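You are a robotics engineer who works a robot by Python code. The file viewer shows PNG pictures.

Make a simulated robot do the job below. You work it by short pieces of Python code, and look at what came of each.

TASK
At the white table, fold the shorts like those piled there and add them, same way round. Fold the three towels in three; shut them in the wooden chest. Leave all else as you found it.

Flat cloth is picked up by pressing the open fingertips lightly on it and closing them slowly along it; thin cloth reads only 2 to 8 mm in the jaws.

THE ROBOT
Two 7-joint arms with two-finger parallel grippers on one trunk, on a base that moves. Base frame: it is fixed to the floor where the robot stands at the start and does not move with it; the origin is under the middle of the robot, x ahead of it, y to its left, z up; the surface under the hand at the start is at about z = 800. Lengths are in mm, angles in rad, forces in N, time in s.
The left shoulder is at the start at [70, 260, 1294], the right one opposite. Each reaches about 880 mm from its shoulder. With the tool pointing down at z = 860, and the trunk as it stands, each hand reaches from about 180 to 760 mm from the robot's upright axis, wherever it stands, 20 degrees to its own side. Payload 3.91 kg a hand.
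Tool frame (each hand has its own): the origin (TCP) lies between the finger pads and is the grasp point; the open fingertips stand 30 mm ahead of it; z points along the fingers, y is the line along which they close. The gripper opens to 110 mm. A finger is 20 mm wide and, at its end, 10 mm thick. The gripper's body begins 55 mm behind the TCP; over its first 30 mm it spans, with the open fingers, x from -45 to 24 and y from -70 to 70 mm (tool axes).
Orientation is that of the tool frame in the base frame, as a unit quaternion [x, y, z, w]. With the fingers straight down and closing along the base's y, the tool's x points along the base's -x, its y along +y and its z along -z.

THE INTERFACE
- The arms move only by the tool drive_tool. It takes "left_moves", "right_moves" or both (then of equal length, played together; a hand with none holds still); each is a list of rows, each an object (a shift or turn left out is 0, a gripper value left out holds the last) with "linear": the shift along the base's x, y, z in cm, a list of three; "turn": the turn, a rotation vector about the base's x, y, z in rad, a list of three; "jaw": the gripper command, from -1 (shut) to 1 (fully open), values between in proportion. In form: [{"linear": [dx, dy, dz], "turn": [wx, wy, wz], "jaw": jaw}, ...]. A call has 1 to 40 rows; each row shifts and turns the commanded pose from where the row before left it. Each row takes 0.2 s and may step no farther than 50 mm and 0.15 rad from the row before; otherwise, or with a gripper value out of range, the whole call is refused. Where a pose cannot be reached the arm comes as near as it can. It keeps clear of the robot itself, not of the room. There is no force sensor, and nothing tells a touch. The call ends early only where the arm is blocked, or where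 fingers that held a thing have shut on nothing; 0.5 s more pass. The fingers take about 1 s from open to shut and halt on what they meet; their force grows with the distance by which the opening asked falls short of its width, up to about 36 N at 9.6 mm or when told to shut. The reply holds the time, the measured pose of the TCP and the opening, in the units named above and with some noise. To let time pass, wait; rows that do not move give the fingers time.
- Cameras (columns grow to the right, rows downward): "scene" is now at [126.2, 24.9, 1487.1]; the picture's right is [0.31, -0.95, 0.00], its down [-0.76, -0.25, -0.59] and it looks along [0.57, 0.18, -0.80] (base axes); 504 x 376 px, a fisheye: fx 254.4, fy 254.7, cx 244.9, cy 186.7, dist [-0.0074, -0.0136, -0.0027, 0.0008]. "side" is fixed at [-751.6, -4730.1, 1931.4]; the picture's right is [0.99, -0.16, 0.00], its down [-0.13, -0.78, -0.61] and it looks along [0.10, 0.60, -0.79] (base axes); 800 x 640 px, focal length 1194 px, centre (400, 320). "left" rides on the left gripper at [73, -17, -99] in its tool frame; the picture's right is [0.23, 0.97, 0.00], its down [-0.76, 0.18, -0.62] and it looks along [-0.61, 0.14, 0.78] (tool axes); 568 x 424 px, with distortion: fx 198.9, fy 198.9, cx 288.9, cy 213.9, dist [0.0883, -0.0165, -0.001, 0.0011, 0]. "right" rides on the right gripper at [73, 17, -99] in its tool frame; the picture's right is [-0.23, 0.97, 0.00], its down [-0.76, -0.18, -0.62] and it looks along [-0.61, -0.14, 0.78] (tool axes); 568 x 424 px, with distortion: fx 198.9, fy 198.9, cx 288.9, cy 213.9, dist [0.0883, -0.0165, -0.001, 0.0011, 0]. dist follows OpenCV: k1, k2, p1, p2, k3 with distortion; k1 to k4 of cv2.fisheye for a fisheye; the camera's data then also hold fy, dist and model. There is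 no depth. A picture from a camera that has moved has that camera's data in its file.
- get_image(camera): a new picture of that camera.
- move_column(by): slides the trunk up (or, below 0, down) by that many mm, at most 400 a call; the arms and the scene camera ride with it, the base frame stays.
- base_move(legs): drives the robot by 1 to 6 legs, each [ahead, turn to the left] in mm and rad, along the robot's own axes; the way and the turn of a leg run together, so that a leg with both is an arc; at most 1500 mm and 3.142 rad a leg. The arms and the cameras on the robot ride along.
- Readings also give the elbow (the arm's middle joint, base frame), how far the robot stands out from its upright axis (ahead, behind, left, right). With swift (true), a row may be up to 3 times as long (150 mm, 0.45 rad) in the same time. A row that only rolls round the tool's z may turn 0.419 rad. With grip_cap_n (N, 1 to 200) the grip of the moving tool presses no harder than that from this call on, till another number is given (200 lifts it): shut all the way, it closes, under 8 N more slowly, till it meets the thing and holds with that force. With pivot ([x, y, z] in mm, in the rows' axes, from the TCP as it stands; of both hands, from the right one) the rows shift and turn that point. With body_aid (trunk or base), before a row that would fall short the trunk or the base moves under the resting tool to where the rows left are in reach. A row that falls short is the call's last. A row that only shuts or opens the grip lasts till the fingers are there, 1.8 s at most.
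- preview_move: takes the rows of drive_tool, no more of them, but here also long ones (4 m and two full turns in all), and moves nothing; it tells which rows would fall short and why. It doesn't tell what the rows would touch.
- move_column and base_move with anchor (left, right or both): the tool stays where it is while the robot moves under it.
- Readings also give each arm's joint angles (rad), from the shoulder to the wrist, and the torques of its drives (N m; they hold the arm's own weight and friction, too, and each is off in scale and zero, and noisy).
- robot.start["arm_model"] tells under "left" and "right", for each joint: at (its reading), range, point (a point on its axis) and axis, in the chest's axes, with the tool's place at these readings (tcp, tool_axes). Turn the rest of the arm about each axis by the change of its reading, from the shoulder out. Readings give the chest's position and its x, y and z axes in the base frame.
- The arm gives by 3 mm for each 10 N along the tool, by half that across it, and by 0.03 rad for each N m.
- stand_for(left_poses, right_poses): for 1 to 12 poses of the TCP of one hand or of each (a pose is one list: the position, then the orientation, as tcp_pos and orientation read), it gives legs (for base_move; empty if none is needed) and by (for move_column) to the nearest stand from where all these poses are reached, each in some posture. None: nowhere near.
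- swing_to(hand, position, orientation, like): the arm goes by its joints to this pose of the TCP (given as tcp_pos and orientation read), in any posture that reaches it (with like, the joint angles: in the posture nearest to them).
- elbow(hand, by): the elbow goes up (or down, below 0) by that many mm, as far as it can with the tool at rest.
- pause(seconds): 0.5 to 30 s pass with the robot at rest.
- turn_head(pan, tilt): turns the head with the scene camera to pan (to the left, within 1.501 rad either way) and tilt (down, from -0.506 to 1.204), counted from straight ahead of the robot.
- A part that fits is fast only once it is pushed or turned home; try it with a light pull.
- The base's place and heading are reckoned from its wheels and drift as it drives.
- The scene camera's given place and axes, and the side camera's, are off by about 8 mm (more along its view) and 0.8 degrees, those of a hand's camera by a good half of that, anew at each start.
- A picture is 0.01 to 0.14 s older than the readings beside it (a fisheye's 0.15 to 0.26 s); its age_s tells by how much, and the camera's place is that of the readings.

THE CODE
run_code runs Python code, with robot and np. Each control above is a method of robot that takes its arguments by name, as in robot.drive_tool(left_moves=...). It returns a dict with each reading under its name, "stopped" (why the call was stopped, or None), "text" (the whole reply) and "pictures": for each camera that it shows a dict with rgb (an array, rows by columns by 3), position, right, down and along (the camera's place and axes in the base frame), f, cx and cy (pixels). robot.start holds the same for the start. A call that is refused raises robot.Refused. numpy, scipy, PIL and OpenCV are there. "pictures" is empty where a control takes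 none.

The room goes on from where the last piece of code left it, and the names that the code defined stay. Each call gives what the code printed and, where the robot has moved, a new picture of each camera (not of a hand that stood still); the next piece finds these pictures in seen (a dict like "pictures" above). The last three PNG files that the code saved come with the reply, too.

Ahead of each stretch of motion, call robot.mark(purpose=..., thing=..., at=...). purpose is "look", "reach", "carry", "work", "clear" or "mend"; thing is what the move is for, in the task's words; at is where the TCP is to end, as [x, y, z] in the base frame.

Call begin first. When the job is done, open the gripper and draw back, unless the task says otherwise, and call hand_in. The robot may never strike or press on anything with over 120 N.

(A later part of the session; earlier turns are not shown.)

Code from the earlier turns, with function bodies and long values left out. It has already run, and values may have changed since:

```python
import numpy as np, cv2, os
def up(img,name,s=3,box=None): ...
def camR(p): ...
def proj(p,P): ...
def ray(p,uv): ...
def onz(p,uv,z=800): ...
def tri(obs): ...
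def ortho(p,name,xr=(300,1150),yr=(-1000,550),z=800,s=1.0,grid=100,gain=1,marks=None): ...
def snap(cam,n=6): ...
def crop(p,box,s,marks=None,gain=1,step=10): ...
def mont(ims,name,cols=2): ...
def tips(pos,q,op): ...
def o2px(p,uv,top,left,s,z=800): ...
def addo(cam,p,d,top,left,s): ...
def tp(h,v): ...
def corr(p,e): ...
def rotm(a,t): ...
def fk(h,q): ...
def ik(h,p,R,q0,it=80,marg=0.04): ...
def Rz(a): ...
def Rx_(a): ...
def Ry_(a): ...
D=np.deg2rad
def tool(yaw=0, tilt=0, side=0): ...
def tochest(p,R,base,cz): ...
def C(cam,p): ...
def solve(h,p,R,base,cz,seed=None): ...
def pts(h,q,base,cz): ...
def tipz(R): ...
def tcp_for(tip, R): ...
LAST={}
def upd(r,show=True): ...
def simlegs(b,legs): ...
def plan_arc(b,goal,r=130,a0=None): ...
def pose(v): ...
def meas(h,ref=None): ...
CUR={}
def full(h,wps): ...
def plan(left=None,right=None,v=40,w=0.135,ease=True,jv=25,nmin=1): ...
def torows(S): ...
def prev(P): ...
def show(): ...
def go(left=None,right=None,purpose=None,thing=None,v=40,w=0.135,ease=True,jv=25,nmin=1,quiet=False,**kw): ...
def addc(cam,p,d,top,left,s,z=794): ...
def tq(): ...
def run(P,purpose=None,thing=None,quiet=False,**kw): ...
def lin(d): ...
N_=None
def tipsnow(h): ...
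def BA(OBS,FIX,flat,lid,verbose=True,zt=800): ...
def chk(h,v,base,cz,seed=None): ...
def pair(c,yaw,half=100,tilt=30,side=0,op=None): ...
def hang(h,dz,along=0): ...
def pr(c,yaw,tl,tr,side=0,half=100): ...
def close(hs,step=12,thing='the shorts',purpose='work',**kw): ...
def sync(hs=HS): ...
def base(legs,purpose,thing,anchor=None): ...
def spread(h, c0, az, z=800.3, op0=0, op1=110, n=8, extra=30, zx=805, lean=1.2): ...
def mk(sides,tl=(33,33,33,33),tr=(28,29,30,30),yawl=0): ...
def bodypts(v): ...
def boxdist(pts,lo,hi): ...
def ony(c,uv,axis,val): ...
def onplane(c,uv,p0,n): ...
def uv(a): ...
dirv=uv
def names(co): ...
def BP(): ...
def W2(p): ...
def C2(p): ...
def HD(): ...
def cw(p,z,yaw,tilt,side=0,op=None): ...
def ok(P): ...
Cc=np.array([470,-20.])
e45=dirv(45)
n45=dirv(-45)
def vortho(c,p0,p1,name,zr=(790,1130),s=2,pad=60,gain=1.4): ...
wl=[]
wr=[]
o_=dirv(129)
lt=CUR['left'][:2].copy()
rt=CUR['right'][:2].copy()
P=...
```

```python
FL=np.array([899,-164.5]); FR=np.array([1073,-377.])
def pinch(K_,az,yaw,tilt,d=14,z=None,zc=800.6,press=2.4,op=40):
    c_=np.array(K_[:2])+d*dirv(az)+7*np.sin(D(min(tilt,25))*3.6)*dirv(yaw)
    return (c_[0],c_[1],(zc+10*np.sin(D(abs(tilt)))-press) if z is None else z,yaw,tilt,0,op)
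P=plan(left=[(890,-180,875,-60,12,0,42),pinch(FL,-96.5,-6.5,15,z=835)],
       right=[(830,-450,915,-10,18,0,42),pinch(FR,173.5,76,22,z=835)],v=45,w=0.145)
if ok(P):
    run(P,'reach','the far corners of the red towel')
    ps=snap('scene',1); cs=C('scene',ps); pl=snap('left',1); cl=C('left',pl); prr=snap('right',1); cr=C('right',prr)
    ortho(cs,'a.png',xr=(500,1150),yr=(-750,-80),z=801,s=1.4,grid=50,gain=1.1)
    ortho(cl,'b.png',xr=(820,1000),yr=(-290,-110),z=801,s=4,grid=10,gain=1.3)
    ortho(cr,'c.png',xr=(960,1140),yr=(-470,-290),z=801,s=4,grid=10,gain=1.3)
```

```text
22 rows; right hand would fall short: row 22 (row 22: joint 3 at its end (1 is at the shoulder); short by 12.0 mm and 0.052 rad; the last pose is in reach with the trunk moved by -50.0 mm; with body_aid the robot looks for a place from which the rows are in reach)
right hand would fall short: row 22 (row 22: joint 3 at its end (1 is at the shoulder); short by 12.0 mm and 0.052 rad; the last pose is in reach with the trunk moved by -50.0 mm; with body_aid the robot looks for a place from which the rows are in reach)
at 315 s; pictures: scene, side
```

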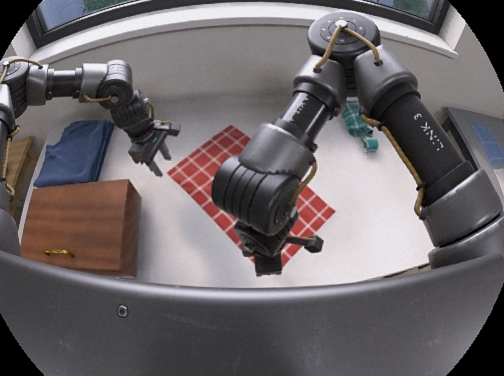

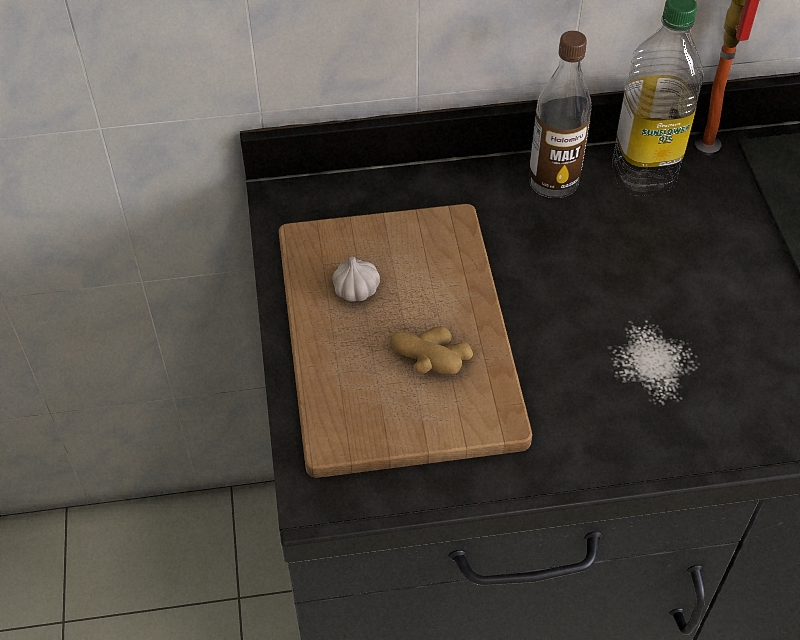

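```python
for yw,tl_ in [(76,22),(70,25),(66,28)]:
    print(yw,tl_,[round(float(chk('right',np.array(pinch(FR,173.5,yw,tl_,z=z_),float),tuple(BP()),cz_)[0]),1) for z_,cz_ in [(885,1250),(802,1200),(802,1185)]])
P=plan(left=[(890,-180,885,-60,12,0,42),pinch(FL,-96.5,-6.5,15,z=890)],
       right=[(830,-450,915,-10,18,0,42),pinch(FR,173.5,72,24,z=890)],v=45,w=0.145)
if ok(P):
    run(P,'reach','the far corners of the red towel')
    robot.mark(purpose='reach',thing='the far corners of the red towel',at=[1060,-370,835])
    upd(robot.move_column(by=-55),False); sync()
    ps=snap('scene',1); cs=C('scene',ps); pl=snap('left',1); cl=C('left',pl); prr=snap('right',1); cr=C('right',prr)
    ortho(cs,'a.png',xr=(500,1150),yr=(-750,-80),z=801,s=1.4,grid=50,gain=1.1)
    ortho(cl,'b.png',xr=(820,1000),yr=(-290,-110),z=801,s=4,grid=10,gain=1.3)
    ortho(cr,'c.png',xr=(960,1140),yr=(-470,-290),z=801,s=4,grid=10,gain=1.3)
    show()
```

```text
76 22 [0.0, 3.0, 0.0]
70 25 [0.0, 0.0, 0.0]
66 28 [0.0, 0.0, 0.0]
22 rows; every row is in reach
t 320.6 22 rows cz 1250.4
  left tip [904.1, -179.1, 889.6, -6.4, 15.0, 0.0, 40.2] err [1.1, -0.1, -0.4, 0.1, -0.0, 0.0] q [1.66, 0.54, -1.99, 1.94, -1.14, -0.32, -0.22] elb [805.0, 44.0, 1267.0]
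  right tip [1061.4, -368.9, 889.0, 72.0, 23.8, -0.0, 39.9] err [0.1, -0.1, -1.0, -0.0, -0.2, -0.0] q [1.51, -0.26, -2.42, 0.42, -0.52, 0.82, -1.65] elb [763.0, -530.0, 1204.0]
  left tip [903.5, -178.1, 834.9, -6.4, 15.0, 0.0, 40.2] err [0.0, 0.0, 0.0, 0.0, 0.0, 0.0] q [1.66, 0.54, -2.0, 1.94, -1.13, -0.32, -0.22] elb [805.0, 44.0, 1214.0]
  right tip [1061.6, -369.0, 833.8, 72.0, 23.8, -0.0, 39.9] err [0.0, 0.0, 0.0, 0.0, 0.0, 0.0] q [1.5, -0.26, -2.43, 0.4, -0.52, 0.83, -1.65] elb [762.0, -528.0, 1147.0]
at 322 s; pictures: scene, right, left, side, a.png, b.png, c.png
```

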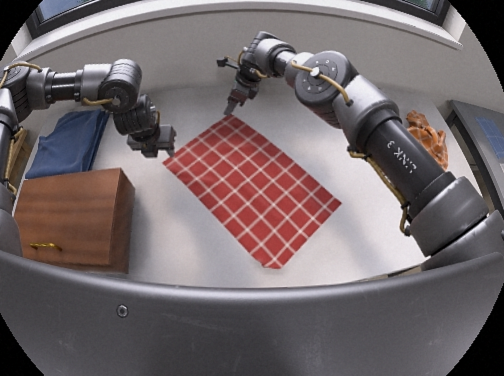

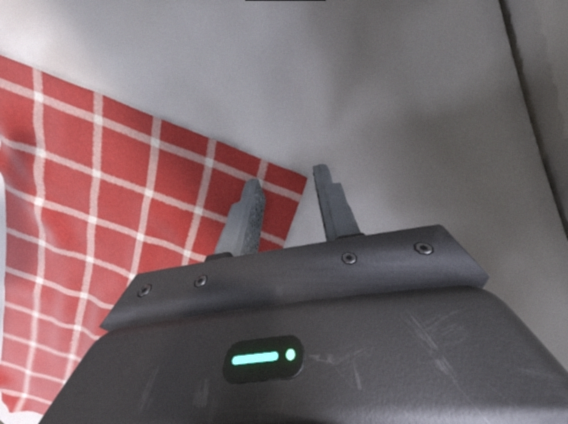

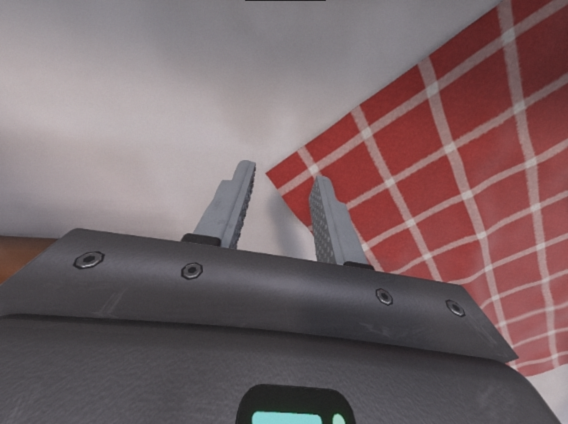

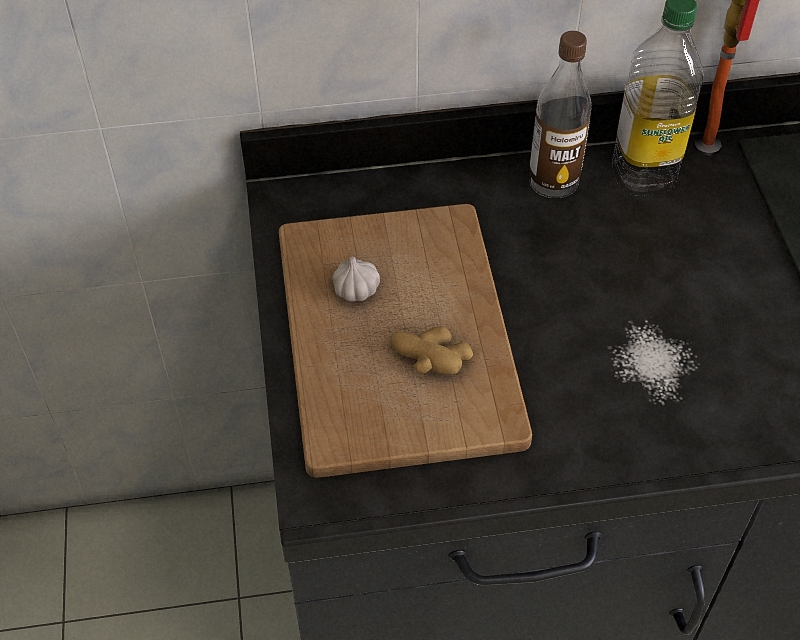

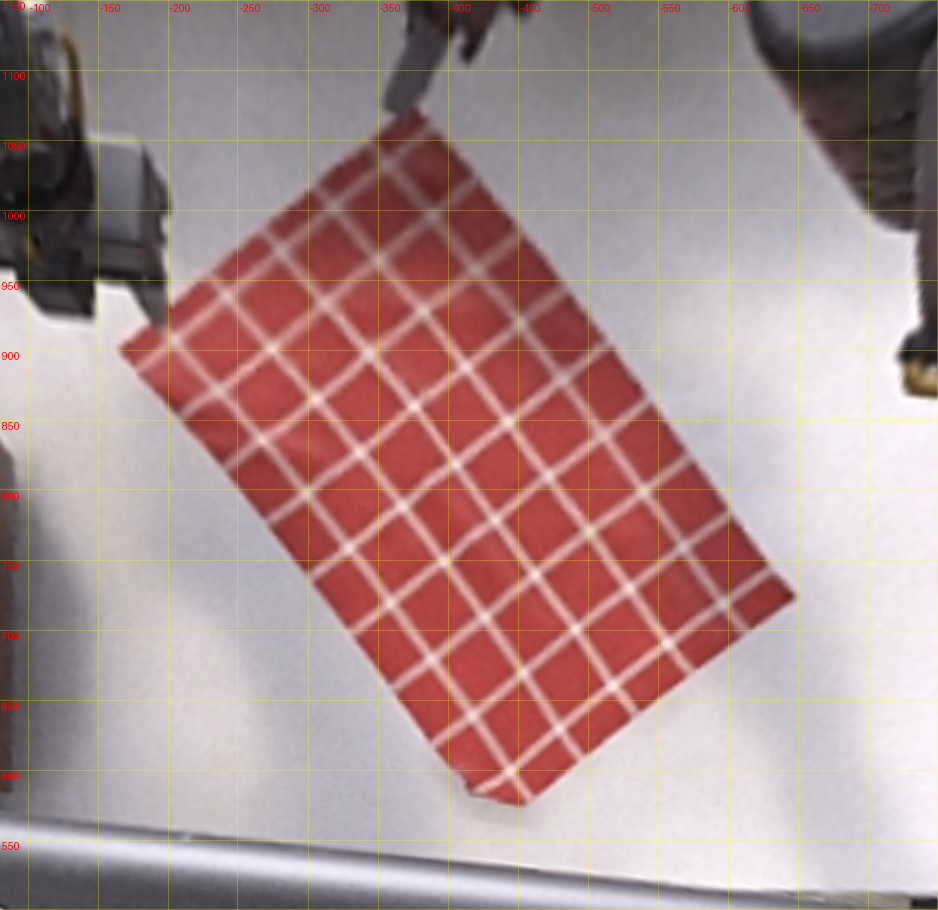

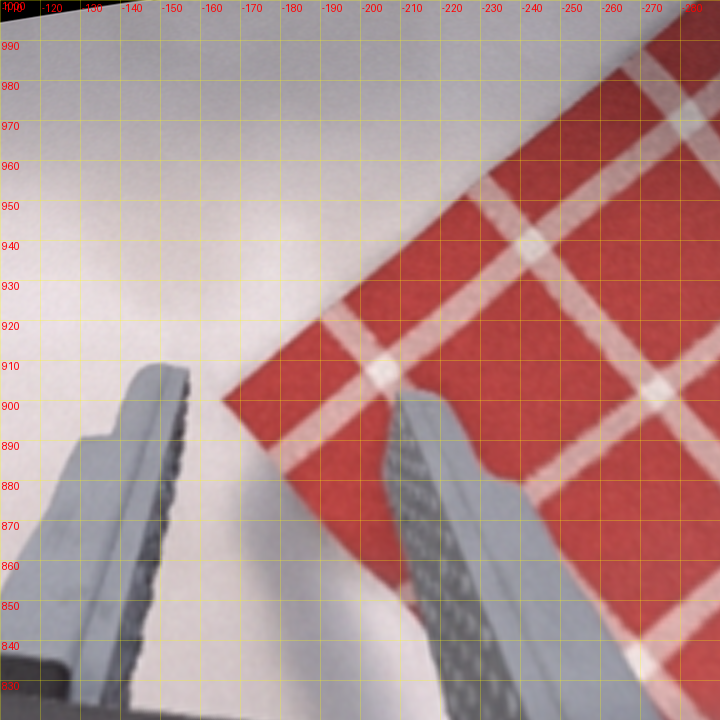

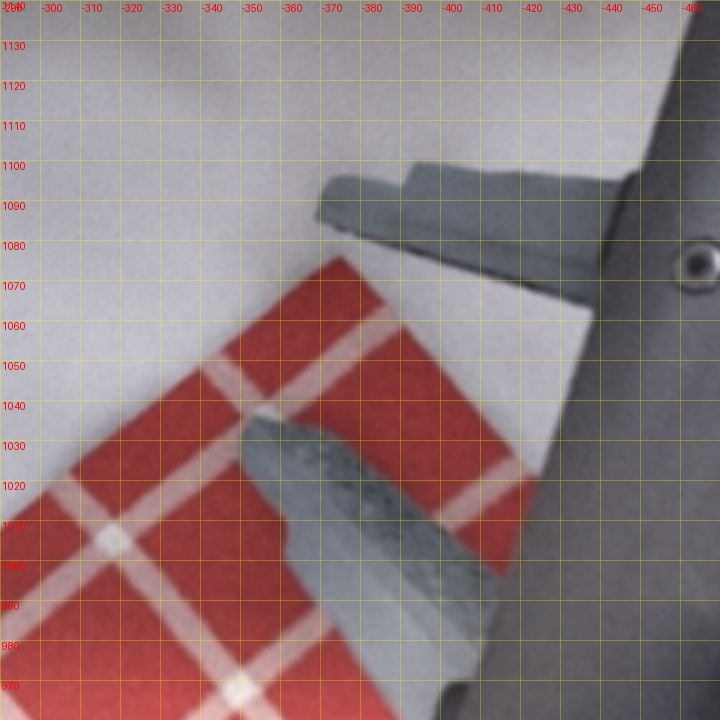

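```python
FL=np.array([900,-165.5]); FR=np.array([1076,-375.])
def pinchclose(spec,thing,n=7):
    # spec: {hand: azimuth toward the finger that stays put}
    d_={}
    for h_,az in spec.items():
        v0=CUR[h_].copy(); op=v0[6]; S_=[]
        cl_=dirv(v0[3]+90); cl_=cl_ if cl_@dirv(az)>0 else -cl_
        for i_ in range(1,n+1):
            v_=v0.copy(); v_[:2]+=cl_*(op/2-1.5)*i_/n; v_[6]=op*(1-i_/n) if op*(1-i_/n)>=12 else 0; S_.append(v_)
        S_+= [S_[-1].copy(),S_[-1].copy()]
        d_[h_]=S_
    return run(lin(d_),'work',thing)
import dis
P=plan(left=[pinch(FL,-96.5,-6.5,15)],right=[pinch(FR,173.5,72,24)],v=14)
if ok(P):
    run(P,'reach','the far corners of the red towel')
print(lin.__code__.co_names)
```

```text
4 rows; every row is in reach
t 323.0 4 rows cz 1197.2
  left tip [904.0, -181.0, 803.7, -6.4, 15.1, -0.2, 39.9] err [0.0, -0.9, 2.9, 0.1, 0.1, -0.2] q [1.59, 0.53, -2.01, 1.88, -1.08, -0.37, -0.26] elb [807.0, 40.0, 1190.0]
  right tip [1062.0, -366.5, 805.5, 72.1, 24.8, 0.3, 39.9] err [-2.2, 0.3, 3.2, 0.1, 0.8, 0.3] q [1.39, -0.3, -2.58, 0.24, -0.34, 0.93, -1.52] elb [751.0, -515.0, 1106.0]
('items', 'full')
at 323 s; pictures: scene, right, left, side
```

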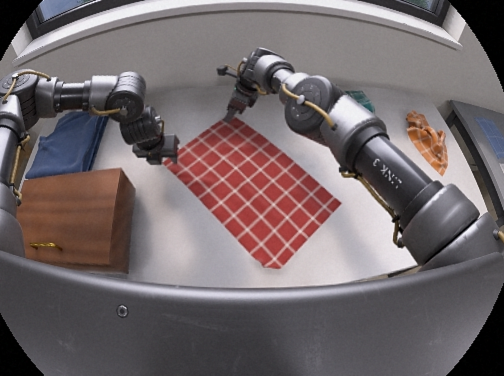

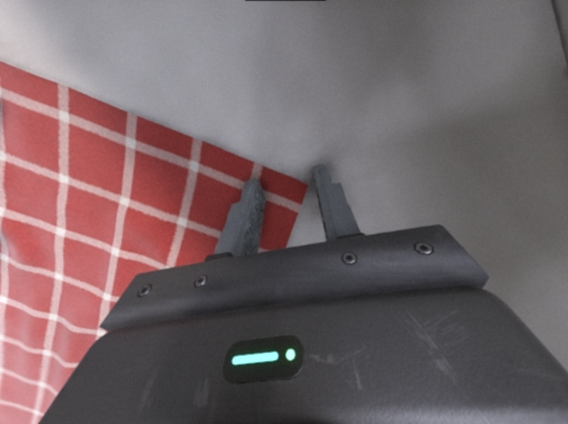

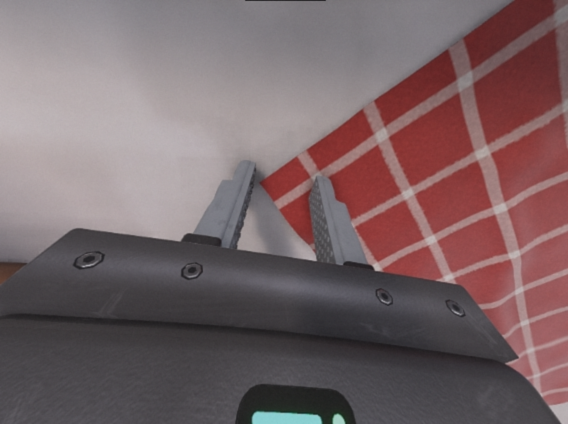

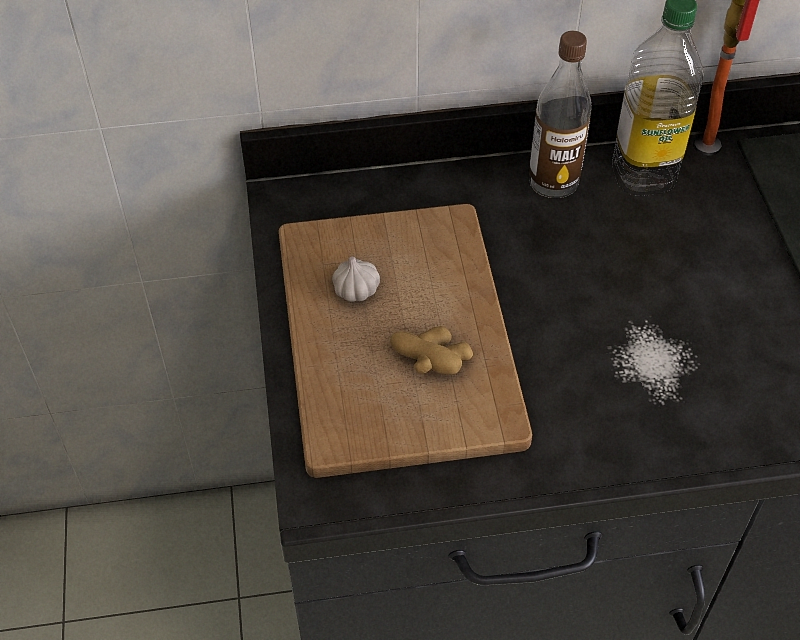

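```python
pinchclose({'left':-96.5,'right':173.5},'the red towel')
a_=dirv(-141.5)
L0_=CUR['left'][:2].copy(); R0_=CUR['right'][:2].copy(); print(L0_,R0_,np.linalg.norm(L0_-R0_))
if LAST['left_opening']<6 and LAST['right_opening']<6:
    go(left=[(*(L0_+18*a_),835,-16,15,0,0)],right=[(*(R0_+18*a_),835,82,22,0,0)],purpose='work',thing='first fold of the red towel',v=20)
```

```text
t 324.9 9 rows cz 1195.7
  left tip [902.4, -198.6, 803.9, -6.4, 15.4, 0.1, 2.1] err [0.5, -0.1, 3.1, 0.1, 0.4, 0.1] q [1.59, 0.48, -2.0, 1.88, -1.1, -0.37, -0.22] elb [813.0, 23.0, 1188.0]
  right tip [1047.7, -360.9, 805.4, 72.1, 24.4, 0.1, 2.4] err [1.1, 0.2, 3.1, 0.1, 0.4, 0.1] q [1.49, -0.23, -2.43, 0.53, -0.44, 0.73, -1.58] elb [764.0, -540.0, 1143.0]
[ 901.94761117 -198.43216858] [1046.65429901 -361.05408185] 217.68305442071502
t 325.8 2 rows cz 1195.3
  left tip [888.4, -209.5, 834.4, -15.8, 15.1, -0.2, 2.1] err [0.5, 0.1, -0.6, 0.2, 0.1, -0.2] q [1.65, 0.5, -1.98, 1.98, -1.12, -0.33, -0.31] elb [811.0, 29.0, 1210.0]
  right tip [1032.9, -372.4, 835.3, 82.1, 22.2, 0.2, 2.4] err [0.4, -0.2, 0.3, 0.1, 0.2, 0.2] q [1.58, -0.2, -2.39, 0.63, -0.54, 0.78, -1.79] elb [769.0, -553.0, 1175.0]
at 326 s; pictures: scene, right, left, side
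```

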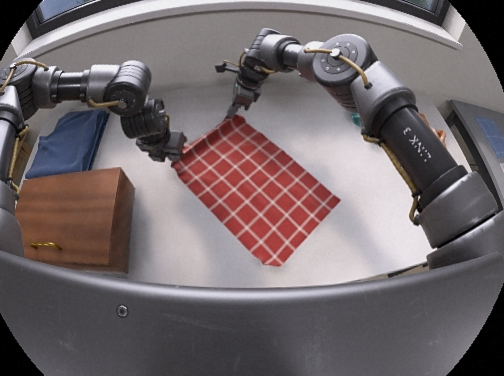

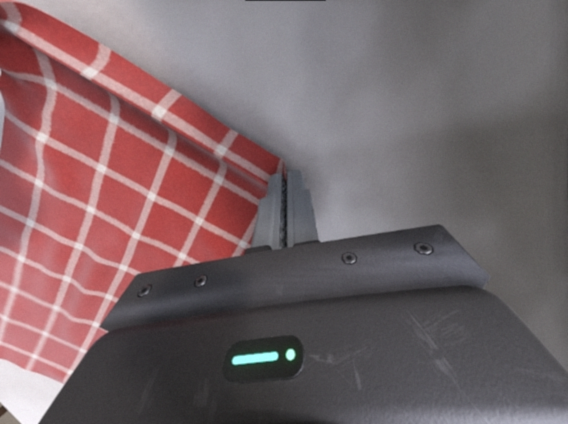

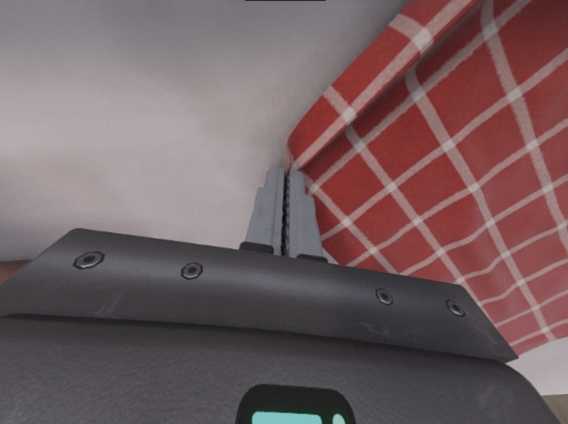

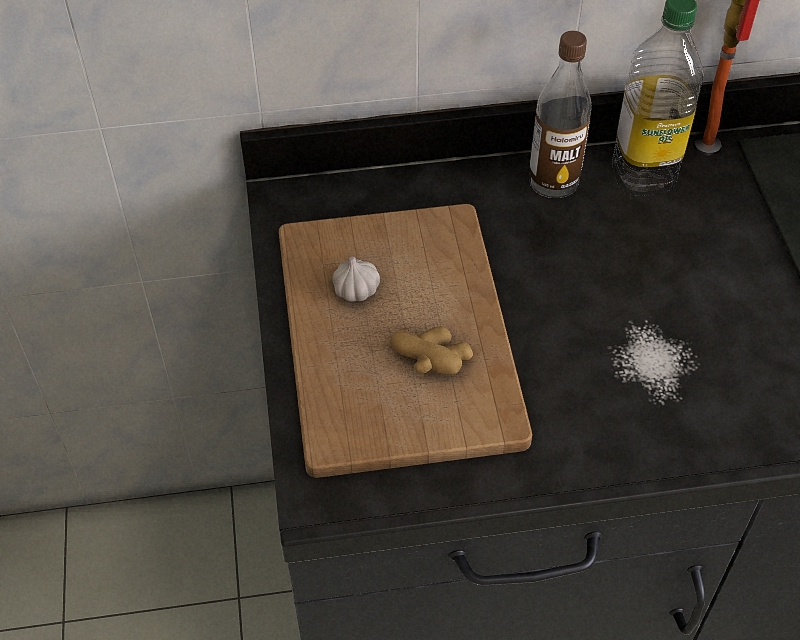

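```python
def foldwp(L0_,R0_,az,rows,yl,yr,sl,sr):
    a_=dirv(az); m_=(L0_+R0_)/2; b_=dirv(az+90); b_=b_ if b_@(L0_-R0_)>0 else -b_
    wl=[];wr=[]
    for (s_,z_,hf,tl_,sd_,dy) in rows:
        wl.append((*(m_+s_*a_+hf*b_),z_,yl+dy,tl_,sl*sd_,0)); wr.append((*(m_+s_*a_-hf*b_),z_,yr-dy,tl_,sr*sd_,0))
    return wl,wr
wl,wr=foldwp(L0_,R0_,-141,[(60,885,112,30,8,15),(120,912,114,42,25,0),(185,872,114,44,32,0)],-51,129,1,-1)
P=plan(left=wl,right=wr,v=25)
if ok(P):
    run(P,'work','first fold of the red towel')
    ps=snap('scene',1); cs=C('scene',ps)
    crop(ps,(150,100,360,280),4,gain=1.2).save('a.png')
```

```text
13 rows; left hand would fall short: row 9, 10, 11, 12 (row 9: joint 3, 4 at its end (1 is at the shoulder); short by 21.0 mm and 0.087 rad; another posture of the arm reaches the last pose; with body_aid the robot looks for a place from which the rows are in reach)
left hand would fall short: row 9, 10, 11, 12 (row 9: joint 3, 4 at its end (1 is at the shoulder); short by 21.0 mm and 0.087 rad; another posture of the arm reaches the last pose; with body_aid the robot looks for a place from which the rows are in reach)
at 326 s; pictures: scene, side
```

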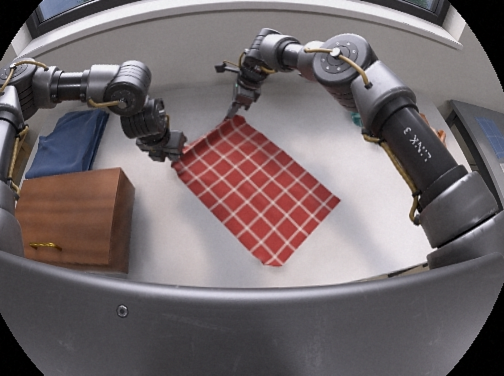

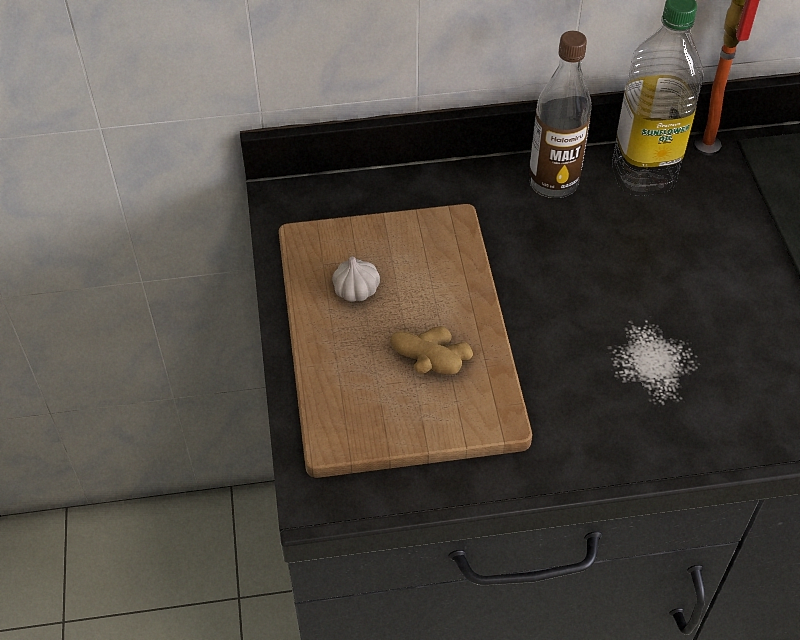

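```python
def CZ(): return LAST['chest position'][2]
def er(h_,v_,cz_=None): return int(round(float(chk(h_,np.array([*v_[:6],0],float),tuple(BP()),cz_ or CZ())[0])))
for tl_,sd_,dy in [(44,15,0),(44,5,0),(35,20,0),(35,10,0),(25,25,0),(44,15,-25),(40,10,-25),(35,20,-25),(35,20,-40)]:
    wl,wr=foldwp(L0_,R0_,-141,[(185,872,114,tl_,sd_,dy),(240,816,114,tl_,sd_,dy)],-51,129,1,-1)
    print(tl_,sd_,dy,[er('left',w_) for w_ in wl],[er('right',w_) for w_ in wr],[er('left',w_,1260) for w_ in wl])
```

```text
44 15 0 [13, 0] [0, 0] [0, 0]
44 5 0 [8, 0] [0, 0] [0, 0]
35 20 0 [8, 36] [3, 0] [9, 23]
35 10 0 [3, 3] [9, 9] [0, 0]
25 25 0 [1, 32] [22, 10] [3, 26]
44 15 -25 [0, 0] [0, 0] [0, 0]
40 10 -25 [0, 0] [0, 0] [0, 0]
35 20 -25 [2, 0] [0, 0] [0, 0]
35 20 -40 [0, 0] [0, 0] [0, 0]
at 326 s; pictures: none, as the robot has not moved
```

```python
wl,wr=foldwp(L0_,R0_,-141,[(60,885,112,32,3,12),(120,912,114,43,10,-8),(185,872,114,44,15,-25)],-51,129,1,-1.6)
P=plan(left=wl,right=wr,v=25)
if ok(P):
    run(P,'work','first fold of the red towel')
    ps=snap('scene',1); cs=C('scene',ps)
    crop(ps,(150,100,360,280),4,gain=1.2).save('a.png')
```

```text
13 rows; every row is in reach
t 329.5 13 rows cz 1195.5
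  left tip [759.2, -308.2, 871.4, -76.1, 43.9, 14.9, 1.8] err [0.4, -0.6, -0.6, -0.1, -0.1, -0.1] q [1.24, 0.75, -1.75, 2.45, -0.59, -0.84, -1.77] elb [755.0, 114.0, 1095.0]
  right tip [902.7, -485.2, 872.3, 153.7, 44.5, -24.0, 2.4] err [0.4, -0.4, 0.3, -0.3, 0.5, -0.0] q [1.63, 0.14, -2.55, 0.92, 0.04, 1.37, -2.82] elb [766.0, -683.0, 1191.0]
at 330 s; pictures: scene, right, left, side, a.png
```

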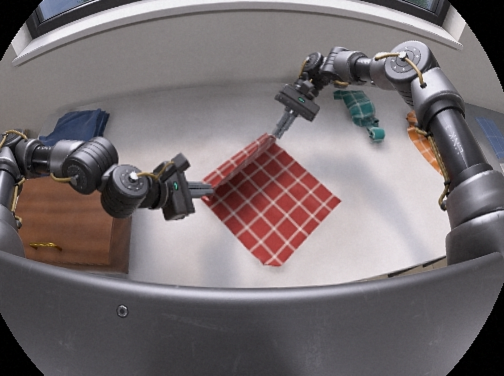

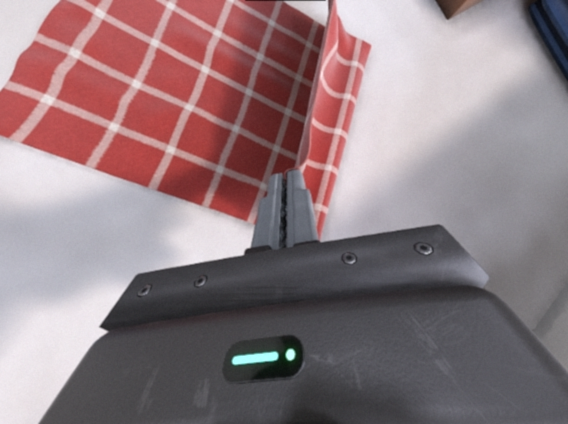

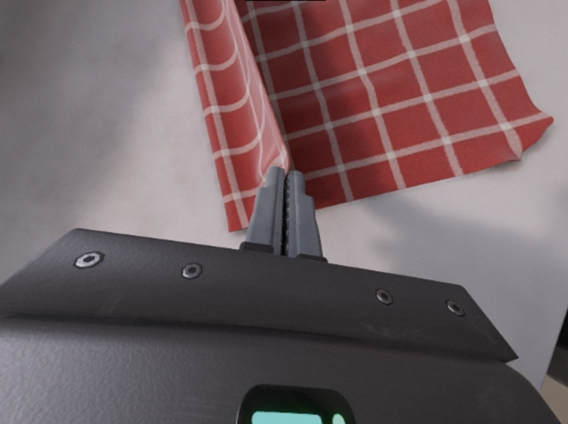

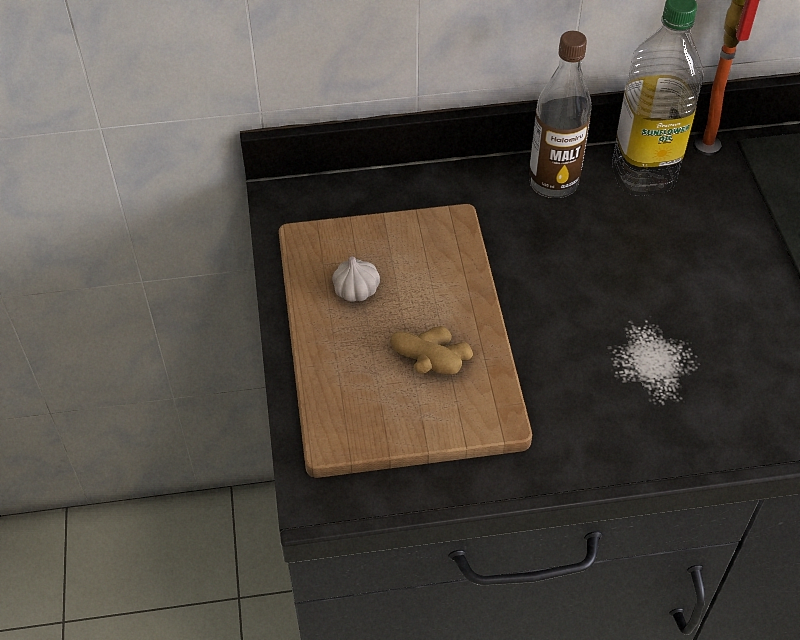

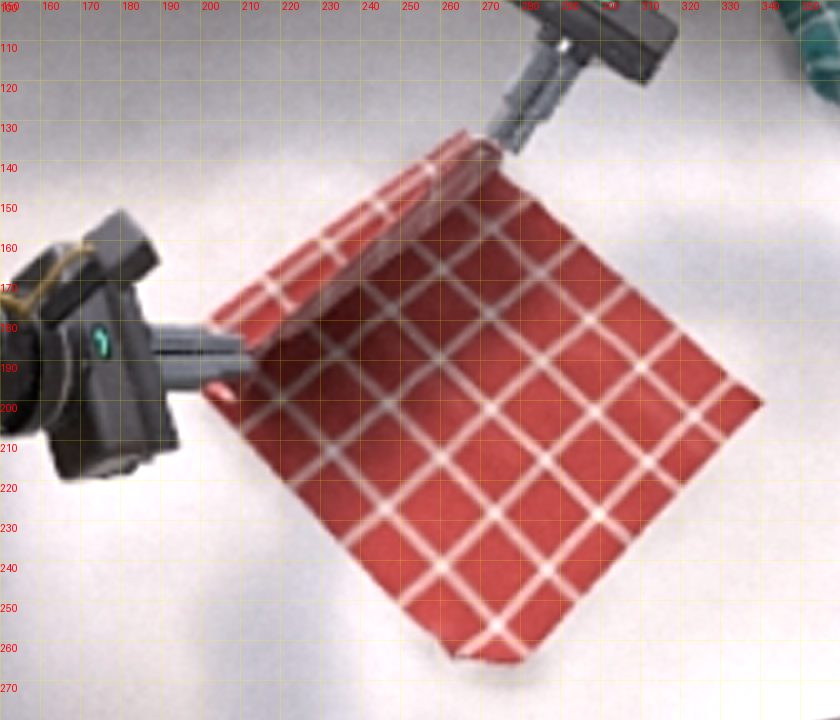

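```python
cl=C('left',seen['left']); cr=C('right',seen['right'])
NR=onz(cs,(340.5,200.5),801)[0][:2]; f1=onz(cl,(229,231),804)[0][:2]; f1b=onz(cr,(371,43),804)[0][:2]; f2=onz(cs,(267,132.5),804)[0][:2]
nl=[onz(cs,u_,801)[0][:2] for u_ in [(294,249),(307,234),(319,222),(330,210)]]
print(NR,f1,f1b,f2,np.round(nl))
a_=dirv(-141)
print([round(float((NR-f_)@a_),1) for f_ in (f1,f1b,f2)],[round(float((n_-f1)@a_),1) for n_ in nl], 'tips',(CUR['left'][:2]-f1)@a_,(CUR['right'][:2]-f2)@a_)
ortho(cs,'a.png',xr=(500,1050),yr=(-700,-200),z=802,s=1.7,grid=50,gain=1.1)
```

```text
[ 729.75456947 -646.72067249] [ 805.91463639 -255.04110562] [ 801.32863921 -244.57634669] [ 975.45953804 -481.07178167] [[ 617. -495.]
 [ 650. -534.]
 [ 677. -571.]
 [ 706. -609.]]
[305.7, 308.7, 295.2] [297.9, 296.5, 299.1, 300.4] tips 69.68473709319184 59.200159249971485
at 330 s; pictures: a.png
```

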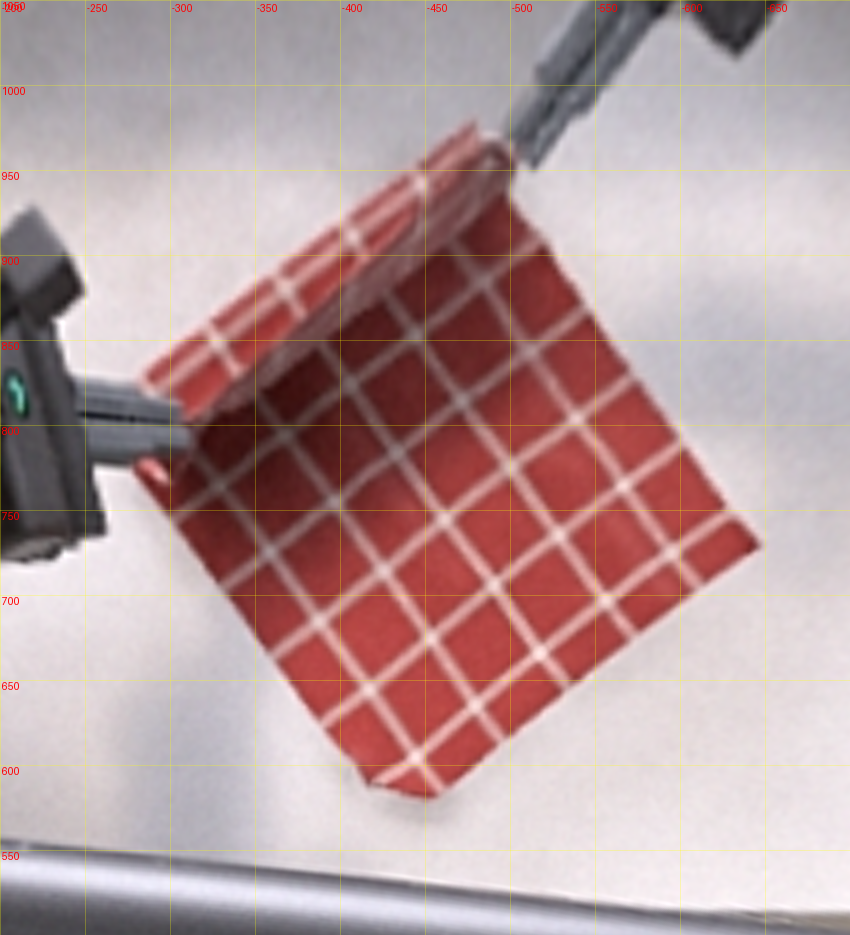

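```python
a_=dirv(-142); lt=CUR['left'][:2]+58*a_; rt=CUR['right'][:2]+64*a_
P=plan(left=[(*lt,816,-80,40,10,0)],right=[(*rt,817,154,40,-16,0)],v=22)
if ok(P):
    run(P,'work','first fold of the red towel')
    ol=dirv(-165); or_=dirv(-122)
    P=plan(left=[(*(lt+10*ol),815,N_,36,4,22),(*(lt+36*ol),815,N_,32,0,30),(*(lt+46*ol),865,N_,22,0,40)],right=[(*(rt+10*or_),815,N_,36,-6,22),(*(rt+36*or_),815,N_,32,0,30),(*(rt+46*or_),865,140,25,0,40)],v=25,jv=12)
    if ok(P):
        run(P,'clear','the red towel')
        ps=snap('scene',1); cs=C('scene',ps)
        ortho(cs,'a.png',xr=(500,1050),yr=(-700,-200),z=802,s=1.7,grid=50,gain=1.1)
```

```text
6 rows; right hand would fall short: row 4, 5 (row 4: joint 3, 7 at its end (1 is at the shoulder); short by 8.0 mm and 0.017 rad; another posture of the arm reaches the last pose; with body_aid the robot looks for a place from which the rows are in reach)
right hand would fall short: row 4, 5 (row 4: joint 3, 7 at its end (1 is at the shoulder); short by 8.0 mm and 0.017 rad; another posture of the arm reaches the last pose; with body_aid the robot looks for a place from which the rows are in reach)
at 330 s; pictures: scene, side
```

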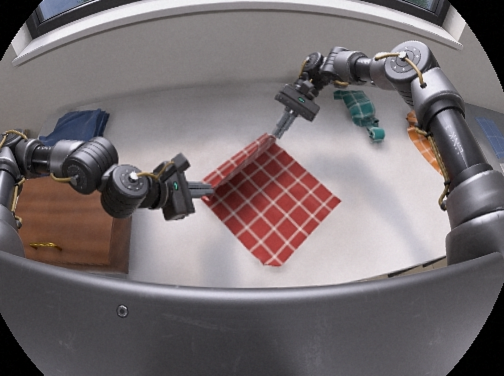

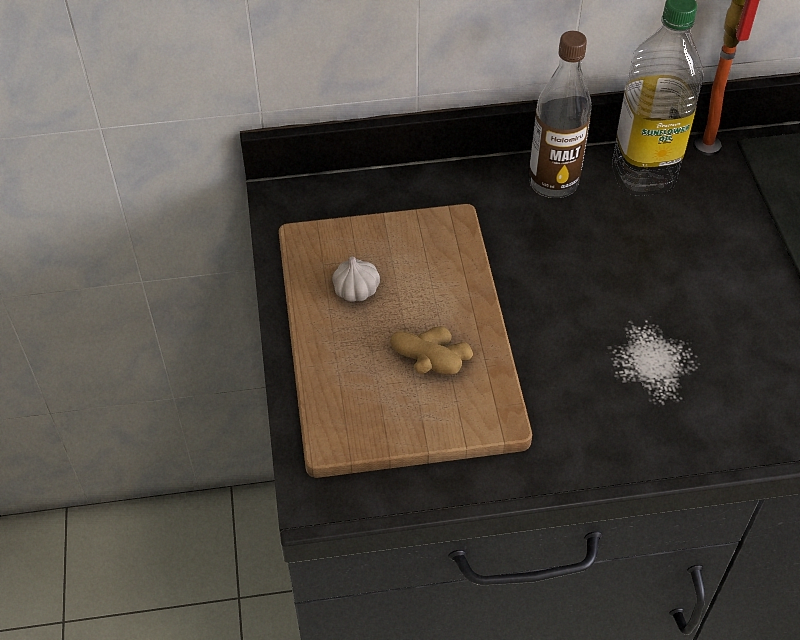

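```python
P=plan(left=[(*lt,816,-80,40,10,0)],right=[(*rt,817,142,40,-16,0)],v=22)
if ok(P):
    run(P,'work','first fold of the red towel')
    ol=dirv(-165); or_=dirv(-125)
    P=plan(left=[(*(lt+10*ol),815,N_,36,4,22),(*(lt+36*ol),815,N_,32,0,30),(*(lt+46*ol),865,N_,22,0,40)],right=[(*(rt+10*or_),815,139,38,-7,22),(*(rt+36*or_),815,135,34,0,30),(*(rt+46*or_),865,115,25,0,40)],v=25,jv=12)
    if ok(P):
        run(P,'clear','the red towel')
        ps=snap('scene',1); cs=C('scene',ps)
        ortho(cs,'a.png',xr=(500,1050),yr=(-700,-200),z=802,s=1.7,grid=50,gain=1.1)
```

```text
6 rows; every row is in reach
t 331.2 6 rows cz 1195.6
  left tip [713.3, -344.0, 815.1, -80.0, 40.2, 10.2, 1.8] err [0.2, -0.7, -0.9, -0.0, 0.2, 0.2] q [1.13, 0.59, -1.79, 2.37, -0.61, -0.9, -1.77] elb [765.0, 64.0, 1048.0]
  right tip [851.8, -523.4, 817.6, 142.0, 40.3, -16.2, 2.4] err [-0.0, 0.7, 0.6, -0.0, 0.3, -0.2] q [1.68, 0.29, -2.58, 1.31, -0.11, 0.96, -2.81] elb [750.0, -739.0, 1211.0]
8 rows; every row is in reach
t 333.4 8 rows cz 1194.6
  left tip [668.9, -355.5, 864.7, -80.0, 21.9, -0.1, 39.9] err [0.2, -0.4, -0.3, -0.0, -0.1, -0.1] q [1.66, 0.13, -1.94, 2.45, -1.03, -0.52, -0.68] elb [829.0, -109.0, 1216.0]
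  right tip [826.1, -561.0, 865.9, 115.0, 25.3, -0.2, 39.9] err [0.6, 0.8, 0.9, -0.0, 0.3, -0.2] q [1.81, 0.52, -2.23, 1.72, -0.72, 0.48, -2.43] elb [709.0, -810.0, 1257.0]
at 333 s; pictures: scene, right, left, side, a.png
```

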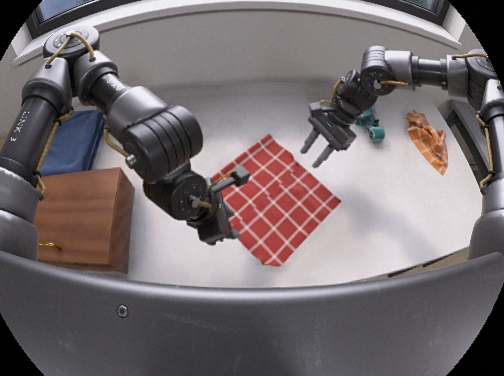

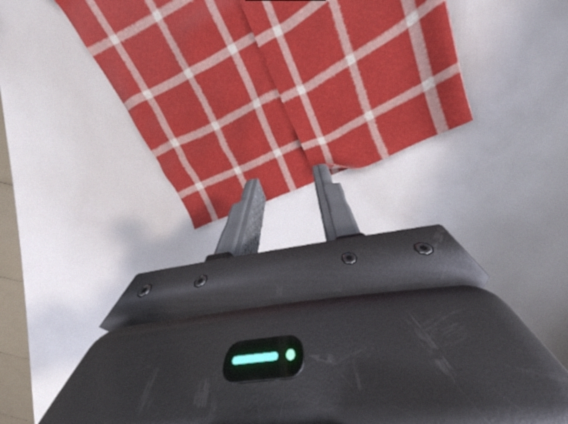

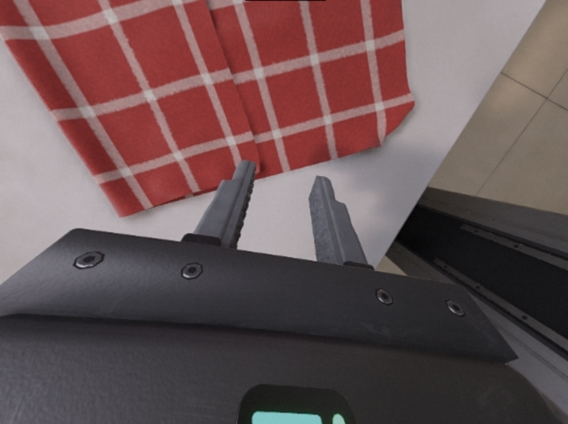

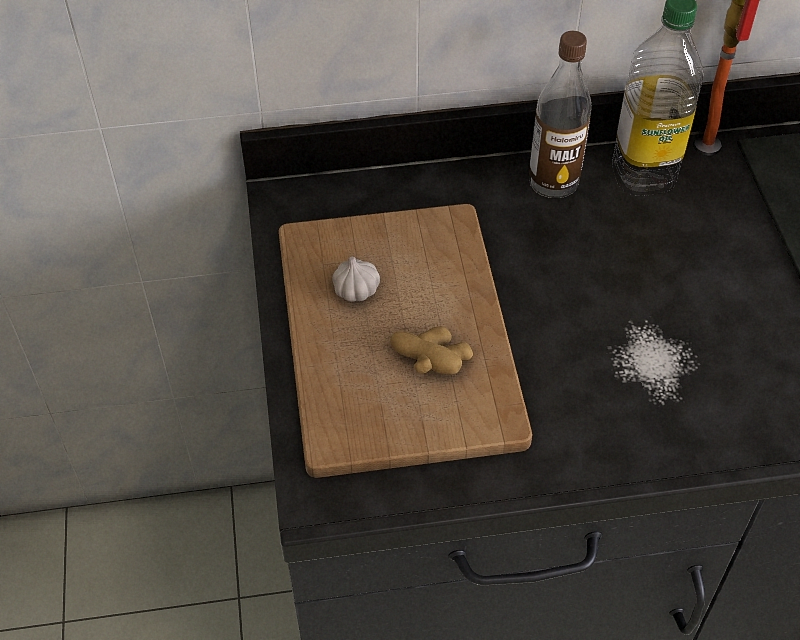

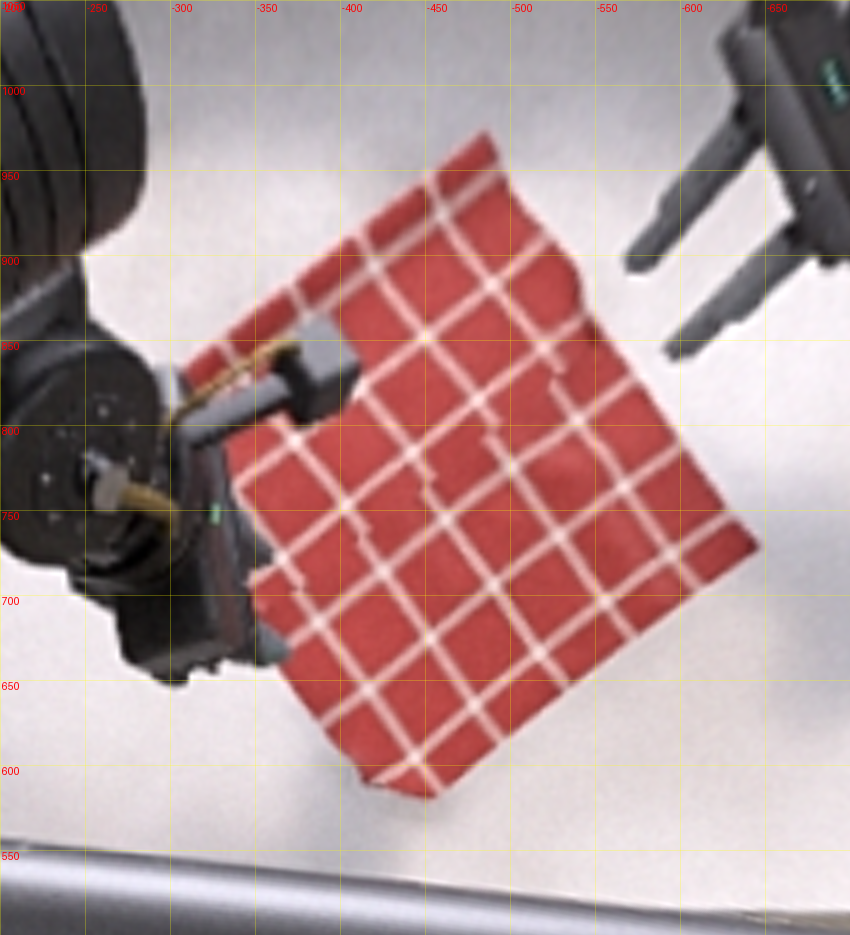

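```python
NL=np.array([583,-434.]); NR=np.array([729,-646.])
P=plan(left=[(625,-395,862,-90,20,0,34),pinch(NL,-7,-97,18,d=9,z=835,op=32)],right=[(780,-610,875,55,20,0,40),pinch(NR,82,-8,12,z=835)],v=35,w=0.145)
if ok(P):
    run(P,'reach','the near corners of the red towel')
    pl=snap('left',1); cl=C('left',pl); prr=snap('right',1); cr=C('right',prr)
    ortho(cl,'b.png',xr=(530,850),yr=(-560,-240),z=801.5,s=2.5,grid=20,gain=1.3)
    ortho(cr,'c.png',xr=(660,1000),yr=(-720,-380),z=801.5,s=2.5,grid=20,gain=1.2)
```

```text
17 rows; every row is in reach
t 337.2 17 rows cz 1194.7
  left tip [590.8, -441.7, 834.5, -97.1, 18.2, -0.1, 31.8] err [-0.4, -0.3, -0.5, -0.1, 0.2, -0.1] q [1.58, -0.22, -1.92, 2.25, -1.06, -0.44, -0.78] elb [799.0, -240.0, 1187.0]
  right tip [735.6, -632.1, 835.8, -8.0, 12.4, 0.1, 39.9] err [-0.1, 0.7, 0.8, 0.0, 0.4, 0.1] q [1.74, 0.6, -2.17, 2.36, -1.13, -0.45, 0.13] elb [697.0, -831.0, 1234.0]
at 337 s; pictures: scene, right, left, side, b.png, c.png
```

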